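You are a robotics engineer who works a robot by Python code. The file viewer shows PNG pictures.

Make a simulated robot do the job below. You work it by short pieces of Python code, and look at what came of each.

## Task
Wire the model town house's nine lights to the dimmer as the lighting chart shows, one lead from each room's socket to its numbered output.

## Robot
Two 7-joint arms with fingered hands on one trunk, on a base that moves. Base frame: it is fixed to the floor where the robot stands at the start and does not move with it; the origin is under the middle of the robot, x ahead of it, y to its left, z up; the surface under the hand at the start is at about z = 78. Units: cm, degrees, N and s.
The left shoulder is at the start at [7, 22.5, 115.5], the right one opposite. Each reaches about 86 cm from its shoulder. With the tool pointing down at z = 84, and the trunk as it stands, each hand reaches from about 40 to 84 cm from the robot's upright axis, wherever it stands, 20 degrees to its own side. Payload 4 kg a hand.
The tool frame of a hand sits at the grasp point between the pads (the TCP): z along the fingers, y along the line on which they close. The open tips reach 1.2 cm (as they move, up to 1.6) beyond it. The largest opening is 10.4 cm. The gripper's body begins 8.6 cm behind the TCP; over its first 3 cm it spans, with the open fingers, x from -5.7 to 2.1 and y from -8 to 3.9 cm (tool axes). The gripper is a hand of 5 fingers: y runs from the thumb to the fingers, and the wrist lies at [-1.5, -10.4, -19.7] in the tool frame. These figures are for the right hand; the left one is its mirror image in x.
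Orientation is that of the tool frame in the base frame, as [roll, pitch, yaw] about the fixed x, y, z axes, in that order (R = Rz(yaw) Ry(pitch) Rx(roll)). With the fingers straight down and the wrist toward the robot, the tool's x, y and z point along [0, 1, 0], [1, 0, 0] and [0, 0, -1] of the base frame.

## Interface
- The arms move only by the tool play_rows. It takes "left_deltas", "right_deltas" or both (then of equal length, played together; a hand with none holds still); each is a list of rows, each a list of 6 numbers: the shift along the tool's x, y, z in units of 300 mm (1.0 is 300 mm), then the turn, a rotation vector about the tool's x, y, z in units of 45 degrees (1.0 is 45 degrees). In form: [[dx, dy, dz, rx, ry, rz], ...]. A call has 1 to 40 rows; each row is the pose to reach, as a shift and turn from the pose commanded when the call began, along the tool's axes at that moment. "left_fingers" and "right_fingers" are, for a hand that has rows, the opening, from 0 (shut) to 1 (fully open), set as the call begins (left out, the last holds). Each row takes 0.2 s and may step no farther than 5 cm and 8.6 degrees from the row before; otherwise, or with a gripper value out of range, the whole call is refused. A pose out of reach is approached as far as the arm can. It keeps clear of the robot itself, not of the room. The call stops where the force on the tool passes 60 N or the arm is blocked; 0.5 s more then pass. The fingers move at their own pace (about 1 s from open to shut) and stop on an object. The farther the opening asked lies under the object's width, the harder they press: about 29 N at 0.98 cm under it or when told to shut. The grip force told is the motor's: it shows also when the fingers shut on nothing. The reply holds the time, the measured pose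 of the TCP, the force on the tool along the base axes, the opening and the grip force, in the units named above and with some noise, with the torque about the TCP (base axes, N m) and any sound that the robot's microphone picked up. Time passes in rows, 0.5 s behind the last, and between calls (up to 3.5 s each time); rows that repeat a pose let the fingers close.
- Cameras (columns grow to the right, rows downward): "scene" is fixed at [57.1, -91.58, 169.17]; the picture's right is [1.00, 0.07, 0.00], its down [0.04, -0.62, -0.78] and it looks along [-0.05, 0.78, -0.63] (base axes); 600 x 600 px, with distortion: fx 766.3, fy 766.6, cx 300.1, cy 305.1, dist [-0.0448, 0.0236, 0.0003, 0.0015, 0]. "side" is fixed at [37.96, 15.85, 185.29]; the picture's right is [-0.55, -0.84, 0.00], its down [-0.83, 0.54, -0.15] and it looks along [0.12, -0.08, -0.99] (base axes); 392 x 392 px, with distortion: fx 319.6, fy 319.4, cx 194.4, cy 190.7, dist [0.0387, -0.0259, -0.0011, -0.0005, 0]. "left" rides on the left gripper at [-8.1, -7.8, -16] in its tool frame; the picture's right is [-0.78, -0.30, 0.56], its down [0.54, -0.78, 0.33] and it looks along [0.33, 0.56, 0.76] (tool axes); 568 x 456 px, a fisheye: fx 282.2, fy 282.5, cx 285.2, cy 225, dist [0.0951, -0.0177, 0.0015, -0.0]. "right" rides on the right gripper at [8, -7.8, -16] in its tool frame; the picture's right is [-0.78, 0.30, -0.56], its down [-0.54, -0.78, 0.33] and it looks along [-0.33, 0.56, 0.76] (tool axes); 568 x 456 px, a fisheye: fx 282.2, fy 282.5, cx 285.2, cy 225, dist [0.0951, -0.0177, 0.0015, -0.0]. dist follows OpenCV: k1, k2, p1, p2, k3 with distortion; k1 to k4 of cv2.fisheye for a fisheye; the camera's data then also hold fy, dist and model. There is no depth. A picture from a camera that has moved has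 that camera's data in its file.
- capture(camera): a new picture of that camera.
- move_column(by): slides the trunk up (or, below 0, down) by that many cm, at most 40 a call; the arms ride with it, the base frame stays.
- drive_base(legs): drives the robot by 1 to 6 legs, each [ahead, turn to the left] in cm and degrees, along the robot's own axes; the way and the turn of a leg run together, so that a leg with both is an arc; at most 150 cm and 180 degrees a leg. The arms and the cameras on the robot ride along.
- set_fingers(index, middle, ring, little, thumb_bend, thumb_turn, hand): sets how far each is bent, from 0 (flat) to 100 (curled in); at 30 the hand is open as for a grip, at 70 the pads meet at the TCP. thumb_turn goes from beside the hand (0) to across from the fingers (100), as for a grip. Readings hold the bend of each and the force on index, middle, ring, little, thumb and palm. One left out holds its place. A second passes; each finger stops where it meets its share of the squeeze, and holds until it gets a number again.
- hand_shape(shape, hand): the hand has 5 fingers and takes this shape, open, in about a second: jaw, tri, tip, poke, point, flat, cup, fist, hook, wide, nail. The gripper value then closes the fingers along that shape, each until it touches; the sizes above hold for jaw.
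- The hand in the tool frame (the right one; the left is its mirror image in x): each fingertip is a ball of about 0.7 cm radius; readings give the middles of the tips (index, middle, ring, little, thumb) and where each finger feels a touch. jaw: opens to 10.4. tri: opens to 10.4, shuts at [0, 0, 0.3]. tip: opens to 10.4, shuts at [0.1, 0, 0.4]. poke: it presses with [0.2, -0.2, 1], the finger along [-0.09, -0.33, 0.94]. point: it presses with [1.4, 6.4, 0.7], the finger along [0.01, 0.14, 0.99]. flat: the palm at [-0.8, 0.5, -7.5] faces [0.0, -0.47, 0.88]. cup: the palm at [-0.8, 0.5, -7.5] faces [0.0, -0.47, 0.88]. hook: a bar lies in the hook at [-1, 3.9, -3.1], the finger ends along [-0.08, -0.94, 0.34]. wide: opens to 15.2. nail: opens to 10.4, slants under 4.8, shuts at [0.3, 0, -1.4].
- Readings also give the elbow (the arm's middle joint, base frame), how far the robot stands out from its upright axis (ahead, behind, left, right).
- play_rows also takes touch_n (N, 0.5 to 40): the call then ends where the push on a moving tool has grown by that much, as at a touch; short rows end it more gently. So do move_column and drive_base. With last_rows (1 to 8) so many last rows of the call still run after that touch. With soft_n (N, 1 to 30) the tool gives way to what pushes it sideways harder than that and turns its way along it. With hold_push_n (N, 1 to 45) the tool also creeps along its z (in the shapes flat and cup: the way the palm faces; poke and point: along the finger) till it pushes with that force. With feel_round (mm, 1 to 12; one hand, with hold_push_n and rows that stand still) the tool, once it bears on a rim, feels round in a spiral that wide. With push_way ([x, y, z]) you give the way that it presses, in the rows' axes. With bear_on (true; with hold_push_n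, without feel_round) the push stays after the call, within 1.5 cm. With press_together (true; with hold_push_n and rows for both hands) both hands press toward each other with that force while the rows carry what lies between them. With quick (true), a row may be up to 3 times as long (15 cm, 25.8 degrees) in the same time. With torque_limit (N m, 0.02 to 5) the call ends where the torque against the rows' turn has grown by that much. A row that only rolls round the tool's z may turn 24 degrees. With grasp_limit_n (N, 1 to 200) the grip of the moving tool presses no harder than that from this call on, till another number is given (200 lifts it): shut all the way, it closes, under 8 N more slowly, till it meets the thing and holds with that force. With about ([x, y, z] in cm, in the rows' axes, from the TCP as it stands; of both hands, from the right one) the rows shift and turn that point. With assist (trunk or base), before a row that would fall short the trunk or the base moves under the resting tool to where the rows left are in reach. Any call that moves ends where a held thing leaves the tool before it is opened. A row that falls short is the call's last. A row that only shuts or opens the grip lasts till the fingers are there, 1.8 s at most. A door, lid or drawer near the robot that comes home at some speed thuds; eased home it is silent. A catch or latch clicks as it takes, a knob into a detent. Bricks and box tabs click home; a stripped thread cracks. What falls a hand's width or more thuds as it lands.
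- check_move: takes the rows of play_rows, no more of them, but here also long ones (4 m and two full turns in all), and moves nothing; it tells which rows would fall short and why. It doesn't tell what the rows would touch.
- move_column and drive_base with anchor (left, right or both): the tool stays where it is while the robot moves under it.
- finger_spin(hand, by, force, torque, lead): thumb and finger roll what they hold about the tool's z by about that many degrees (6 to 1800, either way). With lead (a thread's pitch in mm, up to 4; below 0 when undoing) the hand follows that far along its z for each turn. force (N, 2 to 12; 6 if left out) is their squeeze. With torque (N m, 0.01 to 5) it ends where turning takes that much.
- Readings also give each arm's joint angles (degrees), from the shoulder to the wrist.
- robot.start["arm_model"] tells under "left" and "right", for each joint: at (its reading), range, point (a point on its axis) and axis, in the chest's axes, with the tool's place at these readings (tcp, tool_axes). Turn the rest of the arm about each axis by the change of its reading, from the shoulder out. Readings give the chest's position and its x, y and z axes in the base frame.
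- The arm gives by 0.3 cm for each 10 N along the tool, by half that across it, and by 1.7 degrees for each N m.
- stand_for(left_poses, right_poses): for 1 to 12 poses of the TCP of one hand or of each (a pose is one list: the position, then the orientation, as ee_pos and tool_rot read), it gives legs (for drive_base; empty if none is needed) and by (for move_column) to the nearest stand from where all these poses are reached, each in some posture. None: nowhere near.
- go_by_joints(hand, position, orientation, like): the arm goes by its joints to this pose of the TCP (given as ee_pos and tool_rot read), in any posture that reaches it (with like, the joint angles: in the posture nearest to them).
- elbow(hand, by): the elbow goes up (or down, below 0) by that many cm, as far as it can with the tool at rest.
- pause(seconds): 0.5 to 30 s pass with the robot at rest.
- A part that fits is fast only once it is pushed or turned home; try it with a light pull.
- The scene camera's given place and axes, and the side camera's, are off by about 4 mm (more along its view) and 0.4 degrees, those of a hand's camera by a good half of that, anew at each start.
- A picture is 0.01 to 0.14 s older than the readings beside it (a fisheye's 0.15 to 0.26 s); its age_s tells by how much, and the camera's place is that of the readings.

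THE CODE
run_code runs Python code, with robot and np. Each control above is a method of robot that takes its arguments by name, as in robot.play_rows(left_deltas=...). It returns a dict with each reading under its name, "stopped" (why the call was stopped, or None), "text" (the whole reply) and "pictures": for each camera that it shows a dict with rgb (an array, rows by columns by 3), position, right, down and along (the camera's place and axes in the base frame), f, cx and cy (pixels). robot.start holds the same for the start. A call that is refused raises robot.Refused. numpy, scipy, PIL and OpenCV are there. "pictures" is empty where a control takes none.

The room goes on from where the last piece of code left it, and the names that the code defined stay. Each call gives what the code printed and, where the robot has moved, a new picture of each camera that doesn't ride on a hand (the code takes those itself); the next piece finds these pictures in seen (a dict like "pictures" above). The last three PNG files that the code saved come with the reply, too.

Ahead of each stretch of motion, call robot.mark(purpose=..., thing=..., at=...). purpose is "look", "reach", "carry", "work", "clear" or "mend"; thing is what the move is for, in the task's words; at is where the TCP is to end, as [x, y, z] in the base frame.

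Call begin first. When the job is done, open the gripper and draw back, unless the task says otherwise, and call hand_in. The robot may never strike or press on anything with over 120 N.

Request:
begin()

```text
The code runs in /workdir/runs/start0.
t: 0.0
left_ee_pos: [46.31, 33.9, 112.72]
left_tool_rot: [-179.9, 0.1, 90.1]
left_wrist_force: [0.3, 0.5, 0.4]
left_torque: [0.03, -0.01, 0.02]
left_gripper_width: 10.37
left_gripper_force: 0.0
left_shape: jaw
left_bend: [30.0, 30.0, 30.0, 30.0, 30.0, 97.0]
left_finger forces: [0.0, 0.0, 0.0, 0.1, 0.0, 0.0]
left_fingertips: [[-0.65, 5.73, 0.32], [1.07, 5.91, 0.46], [2.8, 6.02, -0.01], [4.27, 5.67, -1.87], [0.04, -5.89, 0.22]]
left_joint angles: [61.2, 60.6, -16.4, 119.2, 70.7, -111.4, 36.1]
left_elbow: [22.61, 50.82, 109.15]
right_ee_pos: [50.21, -8.22, 109.71]
right_tool_rot: [180.0, 0.1, 90.0]
right_wrist_force: [-0.9, 0.6, 0.2]
right_torque: [0.0, 0.0, -0.01]
right_gripper_width: 10.38
right_gripper_force: 0.0
right_shape: jaw
right_bend: [30.0, 30.0, 30.0, 30.0, 30.0, 97.0]
right_finger forces: [0.0, 0.1, 0.0, 0.0, 0.0, 0.1]
right_fingertips: [[0.54, 5.76, 0.32], [-1.01, 5.91, 0.39], [-2.87, 5.87, 0.08], [-4.33, 5.7, -1.89], [-0.07, -5.89, 0.22]]
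right_joint angles: [92.8, 31.6, -66.3, 114.9, -115.0, 104.9, -106.1]
right_elbow: [36.09, -38.08, 117.69]
trunk travel left (down, up): [-65.0, 29.0]
robot x, y, heading: [-0.21, 0.0, 0.1]
stands out: [57.8, 27.0, 59.1, 45.5]
chest position: [0.05, 0.08, 115.56]
chest axes: [[1.0, 0.0, -0.0002], [0.0, 1.0, -0.0001], [0.0002, 0.0001, 1.0]]
at 0 s; pictures: scene, side
```

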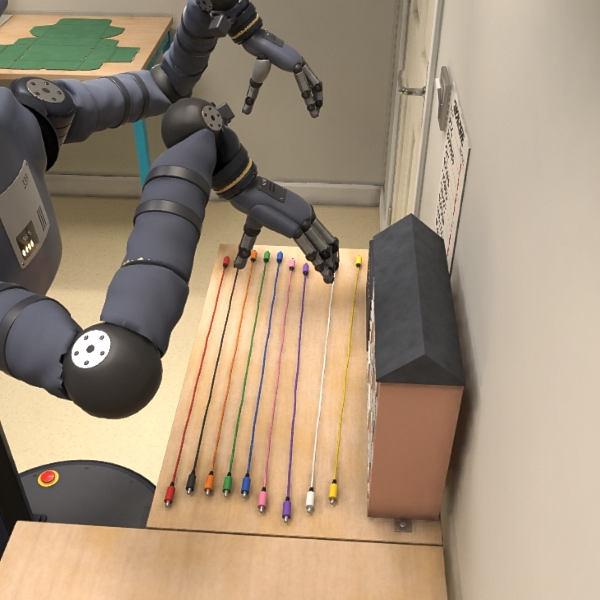

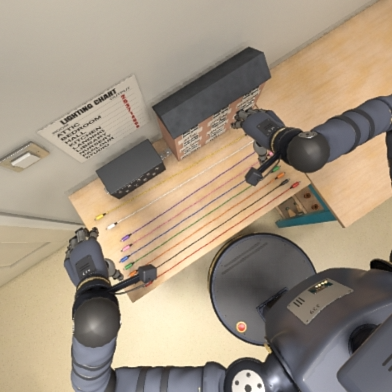

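```python
from PIL import Image
import cv2, os
print(robot.start.keys())
print(robot.start['arm_model'])
pics={}
for c in ['left','right','scene','side']:
    r=robot.capture(camera=c)
    print(r.keys())
    p=r['pictures'][c]
    pics[c]=p
    print({k:v for k,v in p.items() if k!='rgb'})
def save(img,name,s=1,box=None):
    if box is not None:
        img=img[box[1]:box[3],box[0]:box[2]]
    if s!=1: img=cv2.resize(img,None,fx=s,fy=s,interpolation=cv2.INTER_CUBIC)
    Image.fromarray(img).save(name)
save(pics['left']['rgb'],'l.png',2)
save(pics['right']['rgb'],'r.png',2)
save(pics['side']['rgb'],'s.png',4,(20,30,310,310))
```

```text
dict_keys(['stopped', 'text', 't', 'left_ee_pos', 'left_tool_rot', 'left_wrist_force', 'left_torque', 'left_gripper_width', 'left_gripper_force', 'left_shape', 'left_bend', 'left_finger forces', 'left_fingertips', 'left_joint angles', 'left_elbow', 'right_ee_pos', 'right_tool_rot', 'right_wrist_force', 'right_torque', 'right_gripper_width', 'right_gripper_force', 'right_shape', 'right_bend', 'right_finger forces', 'right_fingertips', 'right_joint angles', 'right_elbow', 'trunk travel left (down, up)', 'robot x, y, heading', 'stands out', 'chest position', 'chest axes', 'pictures', 'arm_model'])
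{'left': {'at': [61.15, 60.61, -16.44, 119.24, 70.67, -111.45, 36.05], 'range': [[-66.0, 170.0], [-23.0, 147.0], [-147.0, 147.0], [2.0, 144.0], [-164.0, 164.0], [-115.0, 115.0], [-172.0, 172.0]], 'point': [[6.98, 15.49, 0.01], [6.98, 22.49, 0.01], [11.24, 31.11, -2.33], [22.52, 50.96, -6.36], [27.73, 46.92, 1.33], [35.78, 35.4, 17.03], [39.09, 35.4, 12.63]], 'axis': [[0.0, -1.0, -0.0001], [0.4824, -0.0001, 0.876], [-0.4299, -0.8713, 0.2366], [0.5956, -0.4706, -0.651], [-0.3821, 0.5469, -0.7449], [-0.4695, -0.8092, -0.3532], [-0.6011, 0.0, 0.7992]], 'slides': [False, False, False, False, False, False, False], 'tcp': [46.21, 33.89, -2.7], 'tool_axes': [[-0.001, 1.0, -0.0007], [1.0, 0.001, -0.0009], [-0.0009, -0.0007, -1.0]]}, 'right': {'at': [92.79, 31.59, -66.34, 114.88, -115.01, 104.94, -106.13], 'range': [[-66.0, 170.0], [-23.0, 147.0], [-147.0, 147.0], [2.0, 144.0], [-164.0, 164.0], [-115.0, 115.0], [-172.0, 172.0]], 'point': [[6.98, -15.51, 0.01], [6.98, -22.51, 0.01], [15.4, -27.7, 0.42], [35.98, -38.24, 2.22], [38.49, -29.32, 6.3], [39.74, -9.76, 14.05], [43.05, -9.76, 9.65]], 'axis': [[0.0, -1.0, -0.0001], [0.0488, 0.0001, -0.9988], [0.8508, -0.5238, 0.0415], [-0.2546, -0.3419, 0.9046], [0.059, 0.9282, 0.3674], [-0.7671, 0.2777, -0.5783], [0.602, 0.0, -0.7985]], 'slides': [False, False, False, False, False, False, False], 'tcp': [50.18, -8.26, -5.68], 'tool_axes': [[-0.0002, 1.0, -0.0001], [1.0, 0.0002, 0.0002], [0.0002, -0.0001, -1.0]]}}
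dict_keys(['stopped', 'text', 'taken', 'pictures'])
{'position': array([ 38.42,  25.92, 128.69]), 'right': array([-0.2941, -0.7784, -0.5546]), 'down': array([-0.7789,  0.5314, -0.3331]), 'along': array([ 0.554 ,  0.334 , -0.7626]), 'f': 282.2, 'cx': 285.2, 'cy': 225.0, 'fy': 282.5, 'dist': array([ 0.0951, -0.0177,  0.0015, -0.    ]), 'model': 'fisheye', 'age_s': 0.247}
dict_keys(['stopped', 'text', 'taken', 'pictures'])
{'position': array([ 42.38,  -0.15, 125.73]), 'right': array([ 0.2972, -0.7755,  0.557 ]), 'down': array([-0.7771, -0.5355, -0.3309]), 'along': array([ 0.5549, -0.3345, -0.7618]), 'f': 282.2, 'cx': 285.2, 'cy': 225.0, 'fy': 282.5, 'dist': array([ 0.0951, -0.0177,  0.0015, -0.    ]), 'model': 'fisheye', 'age_s': 0.256}
dict_keys(['stopped', 'text', 'taken', 'pictures'])
{'position': array([ 57.1 , -91.58, 169.17]), 'right': array([0.9979, 0.0651, 0.    ]), 'down': array([ 0.0407, -0.6239, -0.7804]), 'along': array([-0.0508,  0.7788, -0.6253]), 'f': 766.3, 'cx': 300.1, 'cy': 305.1, 'fy': 766.6, 'dist': array([-0.0448,  0.0236,  0.0003,  0.0015,  0.    ]), 'model': 'radial', 'age_s': 0.049}
dict_keys(['stopped', 'text', 'taken', 'pictures'])
{'position': array([ 37.96,  15.85, 185.29]), 'right': array([-0.5501, -0.8351,  0.    ]), 'down': array([-0.8258,  0.5439, -0.1491]), 'along': array([ 0.1245, -0.082 , -0.9888]), 'f': 319.6, 'cx': 194.4, 'cy': 190.7, 'fy': 319.4, 'dist': array([ 0.0387, -0.0259, -0.0011, -0.0005,  0.    ]), 'model': 'radial', 'age_s': 0.065}
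at 0 s; pictures: l.png, r.png, s.png
```

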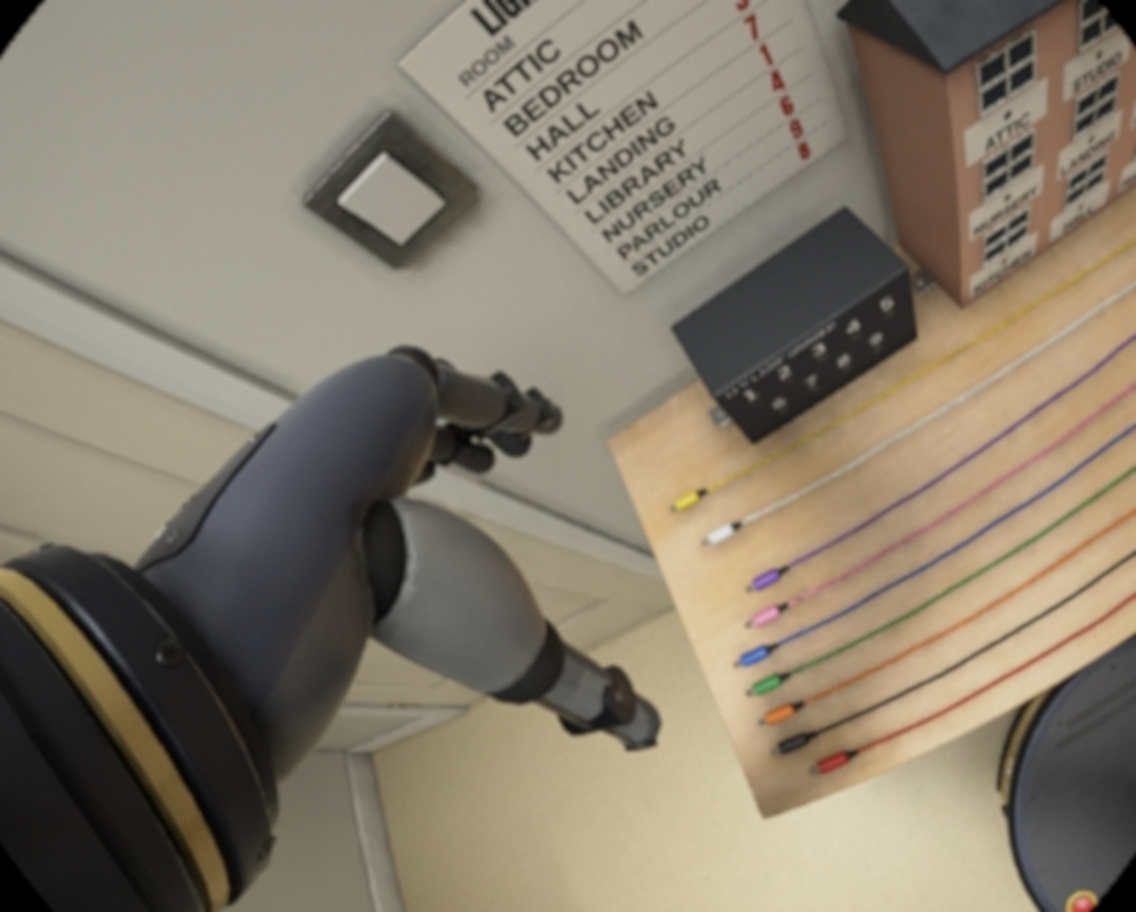

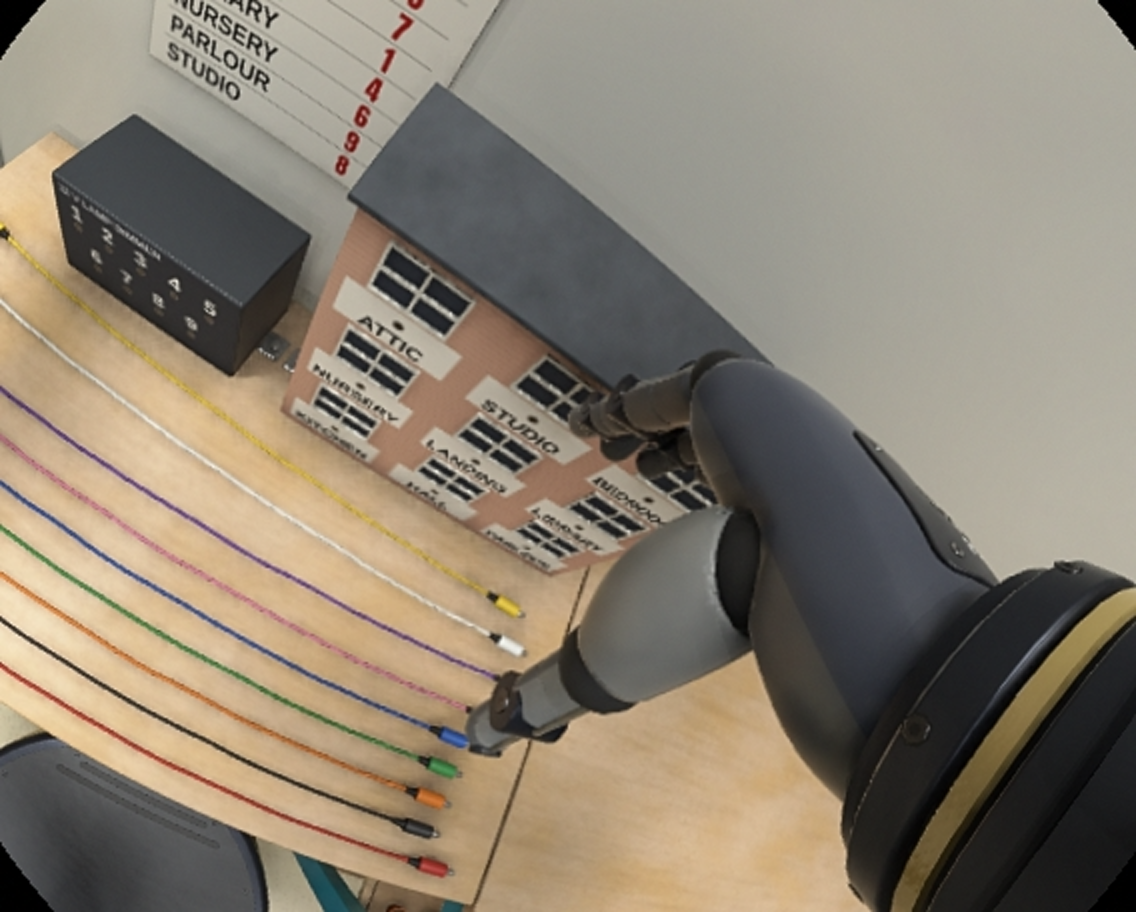

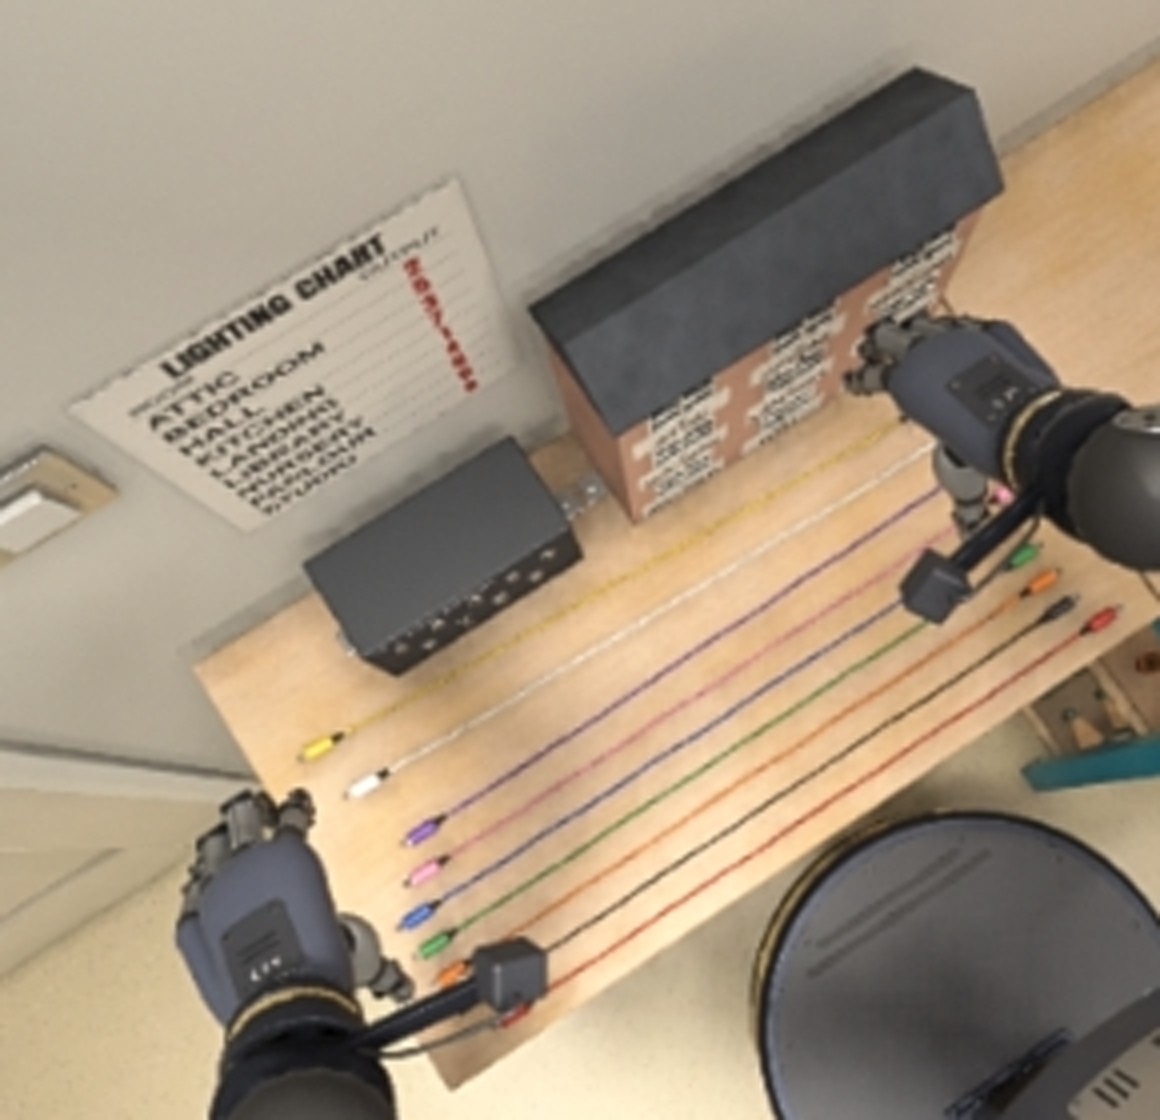

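```python
from scipy.spatial.transform import Rotation as Rot
def camR(p): return np.array([p['right'],p['down'],p['along']],float)
def proj(p,X):
    X=np.asarray(X,float); sh=X.shape[:-1]
    Xc=(X.reshape(-1,3)-p['position'])@camR(p).T
    d=p['dist']
    if p['model']=='fisheye':
        r=np.hypot(Xc[:,0],Xc[:,1]); th=np.arctan2(r,Xc[:,2])
        thd=th*(1+d[0]*th**2+d[1]*th**4+d[2]*th**6+d[3]*th**8)
        s=thd/np.maximum(r,1e-9)
        u=p['f']*Xc[:,0]*s+p['cx']; v=p['fy']*Xc[:,1]*s+p['cy']
    else:
        x=Xc[:,0]/Xc[:,2]; y=Xc[:,1]/Xc[:,2]; r2=x*x+y*y
        k=1+d[0]*r2+d[1]*r2**2+d[4]*r2**3
        xd=x*k+2*d[2]*x*y+d[3]*(r2+2*x*x); yd=y*k+d[2]*(r2+2*y*y)+2*d[3]*x*y
        u=p['f']*xd+p['cx']; v=p['fy']*yd+p['cy']
    return np.stack([u,v],-1).reshape(sh+(2,))
def ray(p,uv):
    uv=np.asarray(uv,float); sh=uv.shape[:-1]; uv=uv.reshape(-1,2)
    K=np.array([[p['f'],0,p['cx']],[0,p['fy'],p['cy']],[0,0,1]])
    d=p['dist']
    if p['model']=='fisheye':
        x=(uv[:,0]-p['cx'])/p['f']; y=(uv[:,1]-p['cy'])/p['fy']; thd=np.hypot(x,y); th=thd.copy()
        for i in range(20):
            f=th*(1+d[0]*th**2+d[1]*th**4+d[2]*th**6+d[3]*th**8)-thd
            fp=1+3*d[0]*th**2+5*d[1]*th**4+7*d[2]*th**6+9*d[3]*th**8
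            th-=f/fp
        s=np.sin(th)/np.maximum(thd,1e-9)
        D=np.stack([x*s,y*s,np.cos(th)],-1)
    else:
        n=cv2.undistortPoints(uv.reshape(-1,1,2),K,np.array(d)).reshape(-1,2)
        D=np.c_[n,np.ones(len(n))]; D/=np.linalg.norm(D,axis=1,keepdims=True)
    return (D@camR(p)).reshape(sh+(3,))
def onplane(p,uv,axis,val):
    D=ray(p,uv); t=(val-p['position'][axis])/D[...,axis]
    return p['position']+D*t[...,None]
def tri(obs):
    A=np.zeros((3,3)); b=np.zeros(3)
    for p,uv in obs:
        d=ray(p,uv); M=np.eye(3)-np.outer(d,d); A+=M; b+=M@p['position']
    X=np.linalg.solve(A,b)
    return X,[np.round(proj(p,X)-np.array(uv),1) for p,uv in obs]
def avgcap(c,n=6):
    ps=[robot.capture(camera=c)['pictures'][c] for i in range(n)]
    p=dict(ps[0]); p['rgb']=np.mean([q['rgb'].astype(float) for q in ps],0).round().astype(np.uint8)
    for k in ['position','right','down','along']:
        p[k]=np.mean([q[k] for q in ps],0)
    return p
def rect(p,o,eu,ev,w,h,s,grid=0):
    # o: top-left corner, eu, ev unit vectors, w,h in cm, s px per cm
    U,V=np.meshgrid((np.arange(int(w*s))+.5)/s,(np.arange(int(h*s))+.5)/s)
    X=np.array(o,float)+U[...,None]*np.array(eu,float)+V[...,None]*np.array(ev,float)
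    uv=proj(p,X).astype(np.float32)
    return cv2.remap(p['rgb'],uv[...,0],uv[...,1],cv2.INTER_CUBIC)
P0={c:avgcap(c) for c in ['left','right','scene','side']}
L,R_,S,Sc=P0['left'],P0['right'],P0['side'],P0['scene']
def l2(u,v): return ((u+.5)/2-.5,(v+.5)/2-.5)
def s4(u,v): return ((u+.5)/4-.5+20,(v+.5)/4-.5+30)
print('dimmer top front left',tri([(L,l2(724,404)),(R_,l2(53,177)),(S,s4(358,655))]))
print('dimmer top front right',tri([(L,l2(908,268)),(R_,l2(241,305)),(S,s4(568,522))]))
print('dimmer bot front right',tri([(L,l2(917,337)),(R_,l2(233,375)),(S,s4(582,558))]))
print('dimmer top back left',tri([(L,l2(673,328)),(R_,l2(135,115)),(S,s4(304,566))]))
print('house bot front left',tri([(L,l2(964,305)),(R_,l2(282,408)),(S,s4(637,520))]))
print('house bot front right',tri([(R_,l2(553,575)),(Sc,(367,516))]))
print('eave left',tri([(L,l2(946,70)),(R_,l2(348,198)),(S,s4(614,433))]))
print('eave right',tri([(Sc,(376,382)),(S,s4(1004,187))]))
print('chart bl',tri([(L,l2(626,294)),(R_,l2(151,53)),(S,s4(249,533))]))
print('red right',tri([(R_,l2(432,866)),(Sc,(170,493)),(S,s4(1101,620))]))
print('yellow left',tri([(L,l2(686,500)),(Sc,(358.5,260)),(S,s4(317,747))]))
print('table corner',tri([(L,l2(765,818)),(Sc,(220,244)),(S,s4(455,1088))]))
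```

```text
dimmer top front left (array([63.16238002, 29.71409725, 88.7019827 ]), [array([-3.7, -0.8]), array([1.6, 0.5]), array([1.6, 1. ])])
dimmer top front right (array([63.22067398, 11.12886919, 89.44596696]), [array([-0.8,  0.1]), array([ 1.7, -0.7]), array([0.4, 0.8])])
dimmer bot front right (array([63.08948308, 11.10635769, 78.60914492]), [array([-0.1,  0.5]), array([-0.1, -0.6]), array([ 0.3, -0.2])])
dimmer top back left (array([71.54905471, 29.61661205, 89.60233367]), [array([-0.3,  0.5]), array([ 0.3, -0.4]), array([ 0.3, -0.1])])
house bot front left (array([62.95798077,  5.68892942, 79.10557539]), [array([-0.3, -0. ]), array([ 1.3, -0.4]), array([0.1, 0.7])])
house bot front right (array([ 62.8443265 , -24.50094039,  77.42276337]), [array([-0.7,  2.7]), array([ 3.8, -1.3])])
eave left (array([ 62.4719399 ,   6.2331566 , 105.22401961]), [array([0. , 1.4]), array([ 2.7, -1.9]), array([0.2, 0.7])])
eave right (array([ 62.32524793, -25.00101818, 104.50846876]), [array([ 3.6, -0.8]), array([1. , 1.3])])
chart bl (array([74.51538748, 31.14569056, 93.48337461]), [array([-0. ,  0.7]), array([ 0.4, -0.6]), array([ 0.2, -0.1])])
red right (array([ 34.06568945, -22.87356578,  77.76186462]), [array([-0.5,  1. ]), array([3.9, 0.1]), array([0.9, 0.7])])
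yellow left (array([61.48605871, 38.1724073 , 78.03462422]), [array([1.5, 2.5]), array([ 3.9, -1.8]), array([1. , 0.3])])
table corner (array([31.7348205 , 43.62302319, 76.58337827]), [array([1.9, 1.6]), array([ 3.3, -0. ]), array([0.2, 1.1])])
at 0 s; pictures: none, as the robot has not moved
```

```python
a=[rect(p,[74.6,34,122],[0,-1,0],[0,0,-1],34,32,14) for p in (L,R_,S)]
save(np.hstack(a),'chart.png')
a=[rect(p,[63,32,108],[0,-1,0],[0,0,-1],60,32,20) for p in (L,R_)]
save(np.vstack(a),'front.png')
a=[rect(p,[76,48,78.5],[0,-1,0],[-1,0,0],80,48,14) for p in (S,Sc)]
save(np.vstack(a),'top.png')
```

```text
at 0 s; pictures: chart.png, front.png, top.png
```

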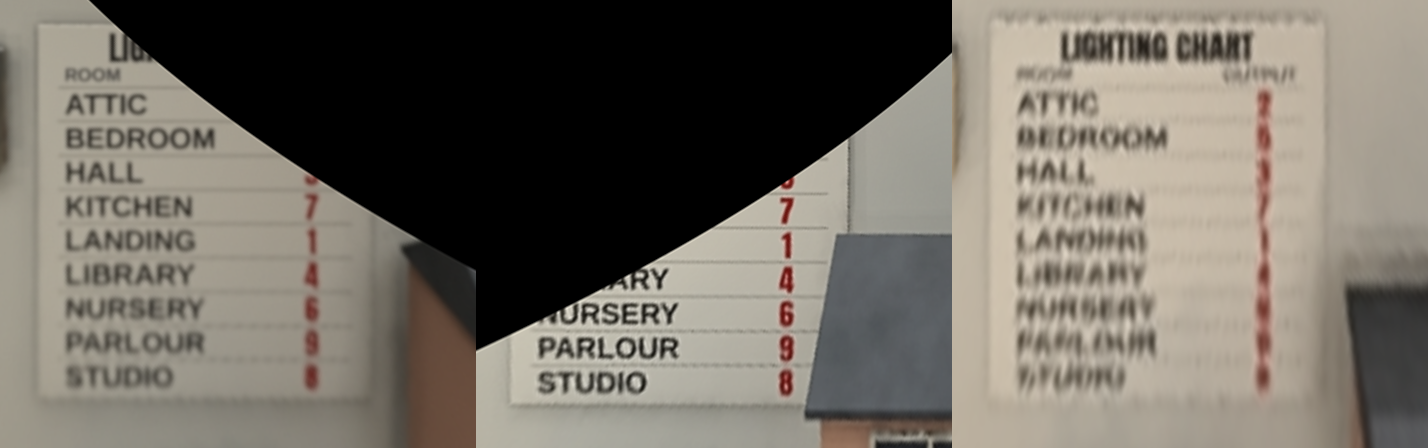

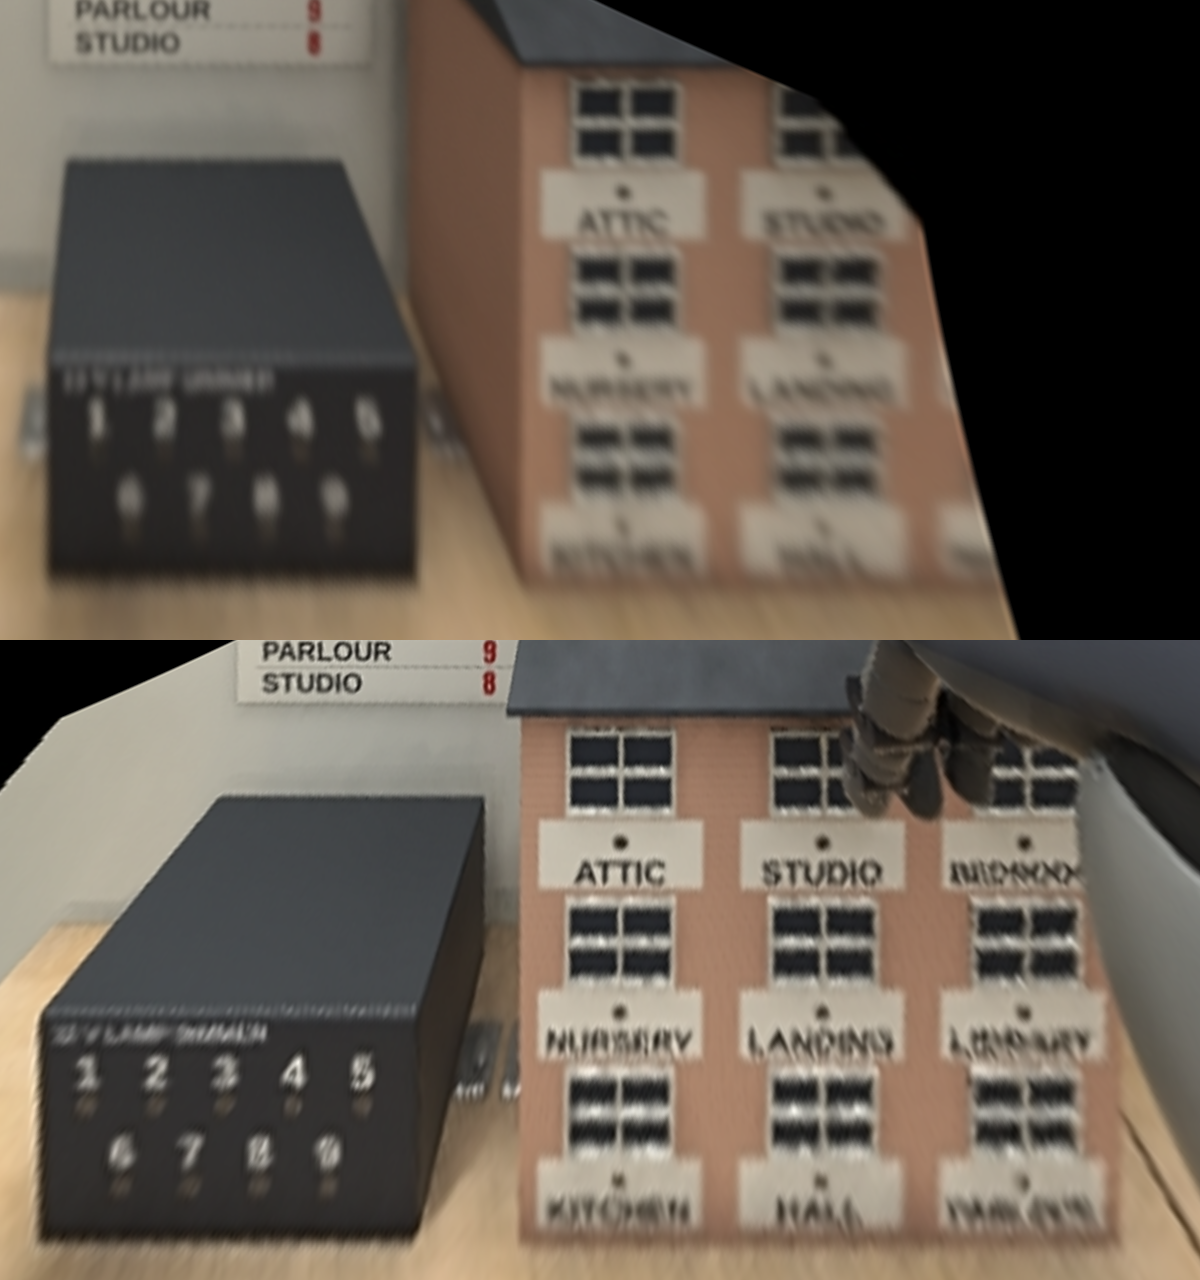

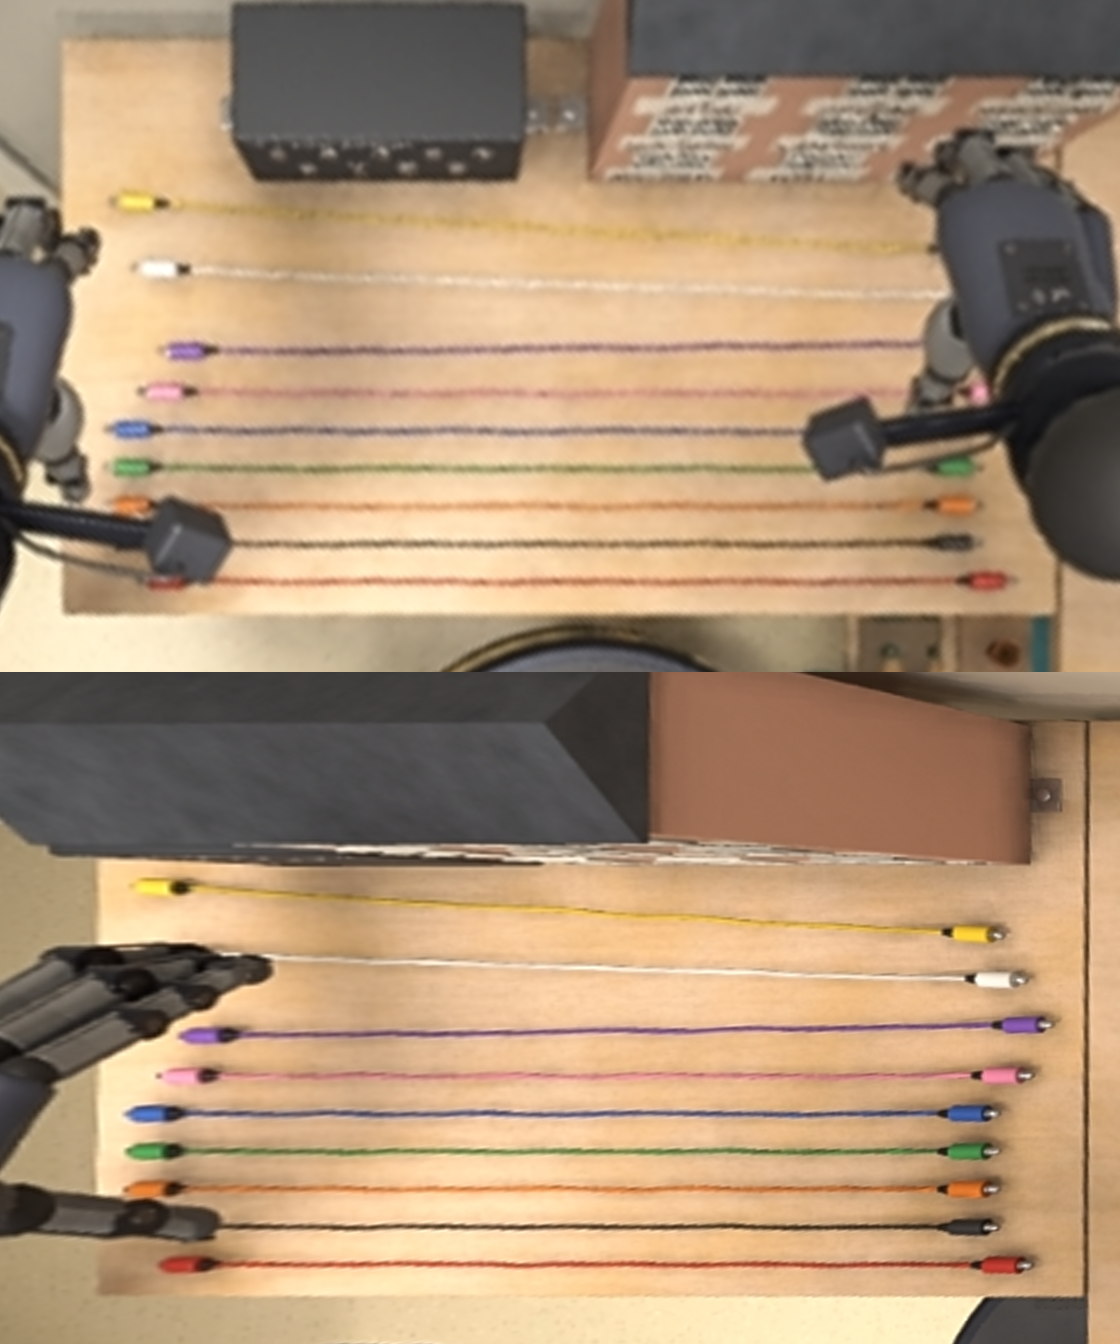

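```python
Sc=P0['scene']=avgcap('scene',16); R_=P0['right']=avgcap('right',16); L=P0['left']=avgcap('left',12); S=P0['side']=avgcap('side',12)
save(Sc['rgb'],'a.png',7,(155,460,350,530))
a=[rect(p,[60,-16,78.6],[0,-1,0],[-1,0,0],12,28,36) for p in (R_,Sc)]
a.append(rect(L,[63,44,78.6],[0,-1,0],[-1,0,0],12,30,36)[:a[0].shape[0]])
save(np.hstack(a),'b.png')
save(Sc['rgb'],'c.png',5,(150,0,360,300))
```

```text
at 0 s; pictures: a.png, b.png, c.png
```

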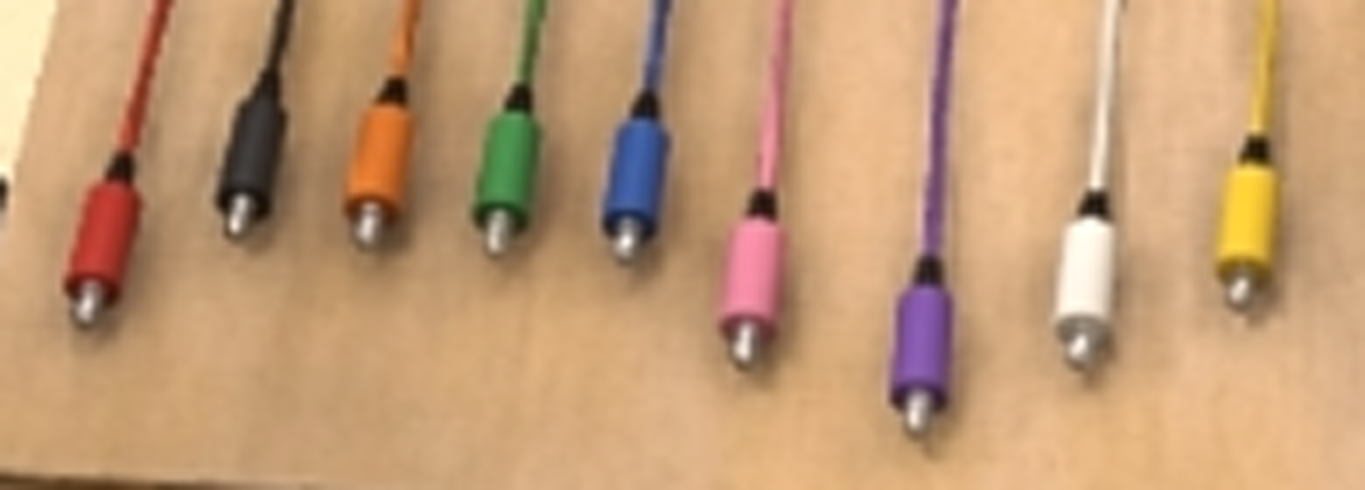

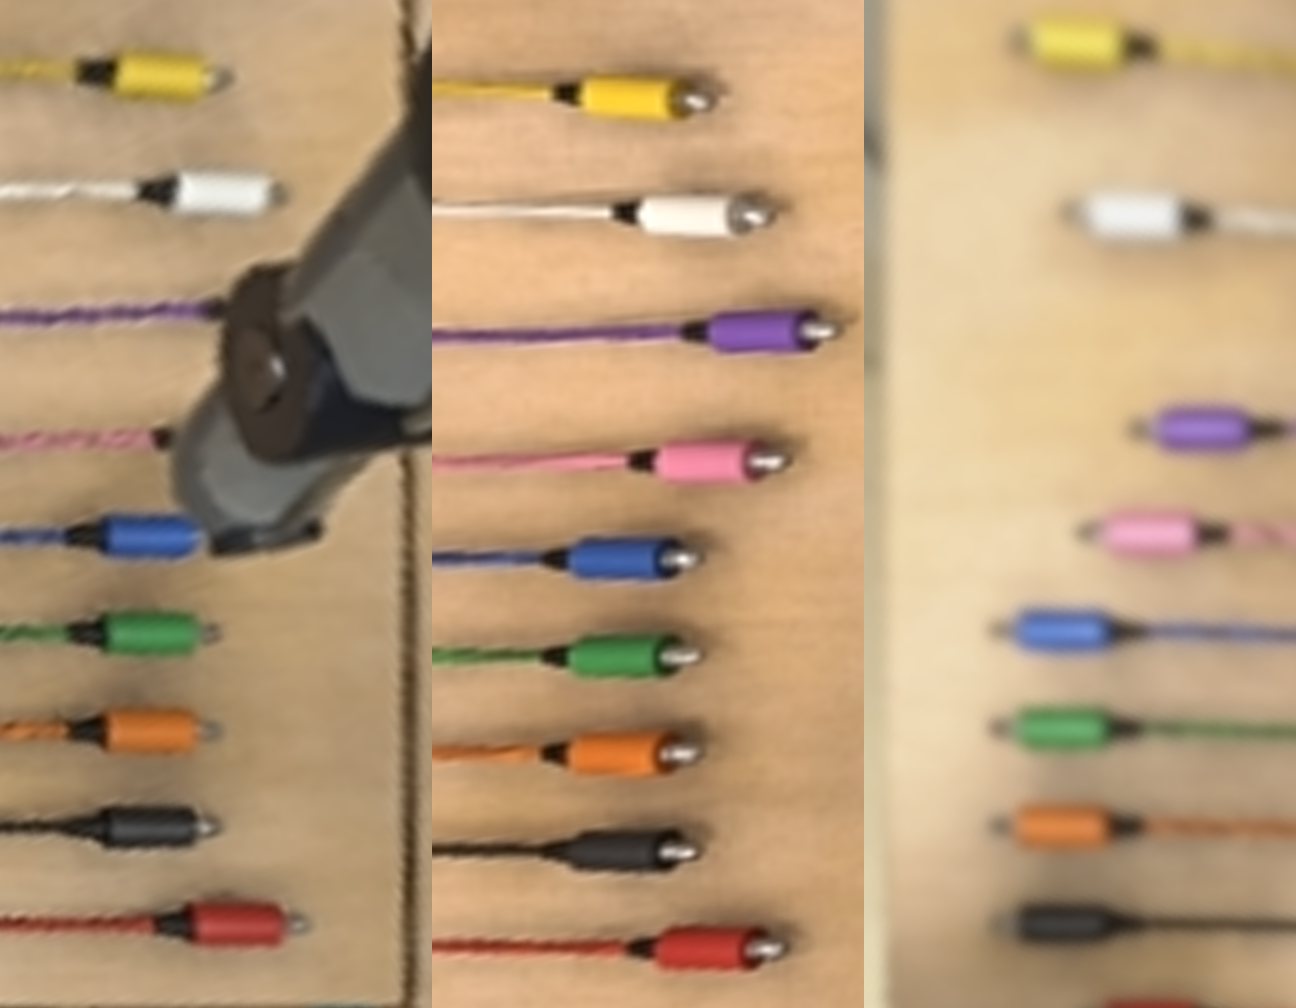

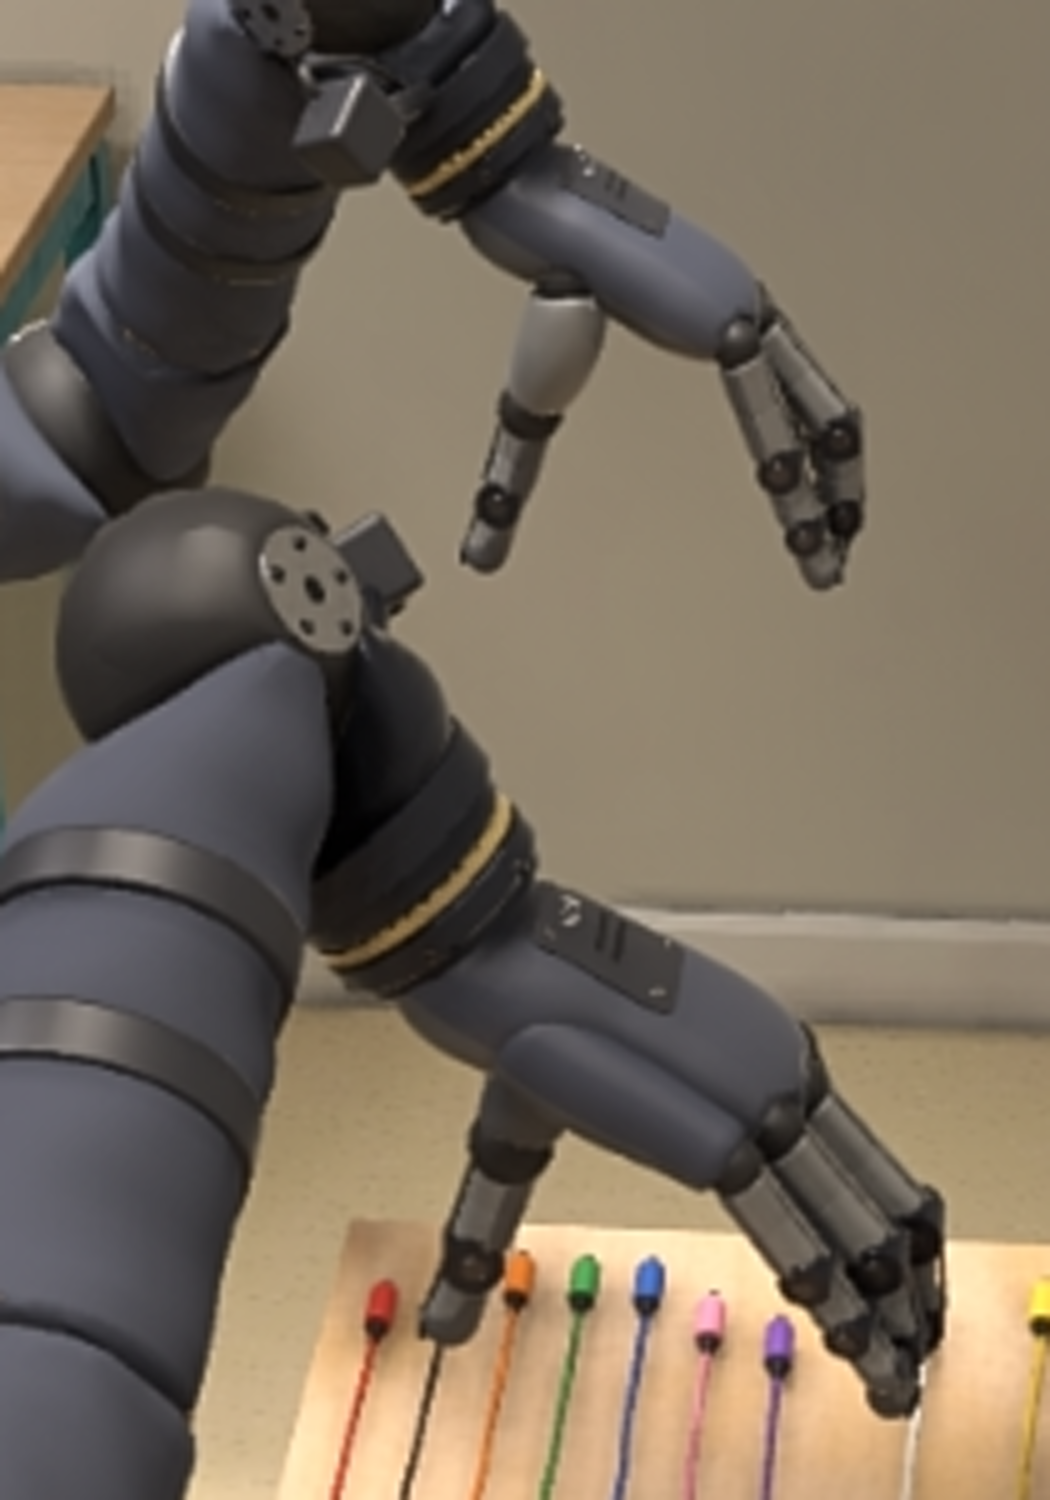

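```python
robot.mark(purpose='reach',thing='the yellow lead',at=[57.5,-20.3,78.7])
r=robot.hand_shape(shape='tip',hand='right')
print(r['text'])
p=avgcap('scene',6); save(p['rgb'],'a.png',7,(220,150,360,300))
p=avgcap('right',4); save(p['rgb'],'b.png',3,(200,130,568,456))
p=avgcap('side',6); save(p['rgb'],'c.png',10,(220,90,310,190))
```

```text
t: 0.9
left_ee_pos: [46.3, 33.89, 112.72]
left_tool_rot: [-179.9, 0.1, 90.1]
left_wrist_force: [-0.4, -0.7, -0.3]
left_torque: [-0.03, -0.02, 0.0]
left_gripper_width: 10.37
left_gripper_force: 0.1
left_shape: jaw
left_bend: [30.0, 30.0, 30.0, 30.0, 30.0, 97.0]
left_finger forces: [0.0, 0.0, 0.0, 0.0, 0.1, 0.1]
left_fingertips: [[-0.65, 5.73, 0.32], [1.07, 5.91, 0.46], [2.8, 6.02, -0.01], [4.27, 5.67, -1.87], [0.04, -5.89, 0.22]]
left_joint angles: [61.2, 60.6, -16.4, 119.2, 70.7, -111.4, 36.1]
left_elbow: [22.61, 50.82, 109.15]
right_ee_pos: [50.2, -8.22, 109.71]
right_tool_rot: [180.0, 0.1, 90.0]
right_wrist_force: [-0.1, -0.3, 0.4]
right_torque: [0.01, -0.01, 0.03]
right_gripper_width: 10.29
right_gripper_force: 0.1
right_shape: tip
right_bend: [31.0, 90.0, 92.0, 92.0, 30.0, 97.0]
right_finger forces: [0.1, 0.0, 0.0, 0.1, 0.0, 0.0]
right_fingertips: [[0.11, 5.83, 0.27], [-0.89, -0.42, -4.26], [-2.51, -0.76, -5.05], [-3.66, -0.94, -5.54], [-0.07, -5.89, 0.22]]
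right_joint angles: [92.8, 31.6, -66.3, 114.9, -115.0, 105.0, -106.1]
right_elbow: [36.09, -38.08, 117.69]
trunk travel left (down, up): [-65.0, 29.0]
robot x, y, heading: [-0.21, 0.0, 0.1]
stands out: [56.9, 27.0, 59.1, 45.5]
chest position: [0.04, 0.08, 115.56]
chest axes: [[1.0, 0.0, -0.0001], [0.0, 1.0, -0.0001], [0.0001, 0.0001, 1.0]]
at 1 s; pictures: scene, side, a.png, b.png, c.png
```

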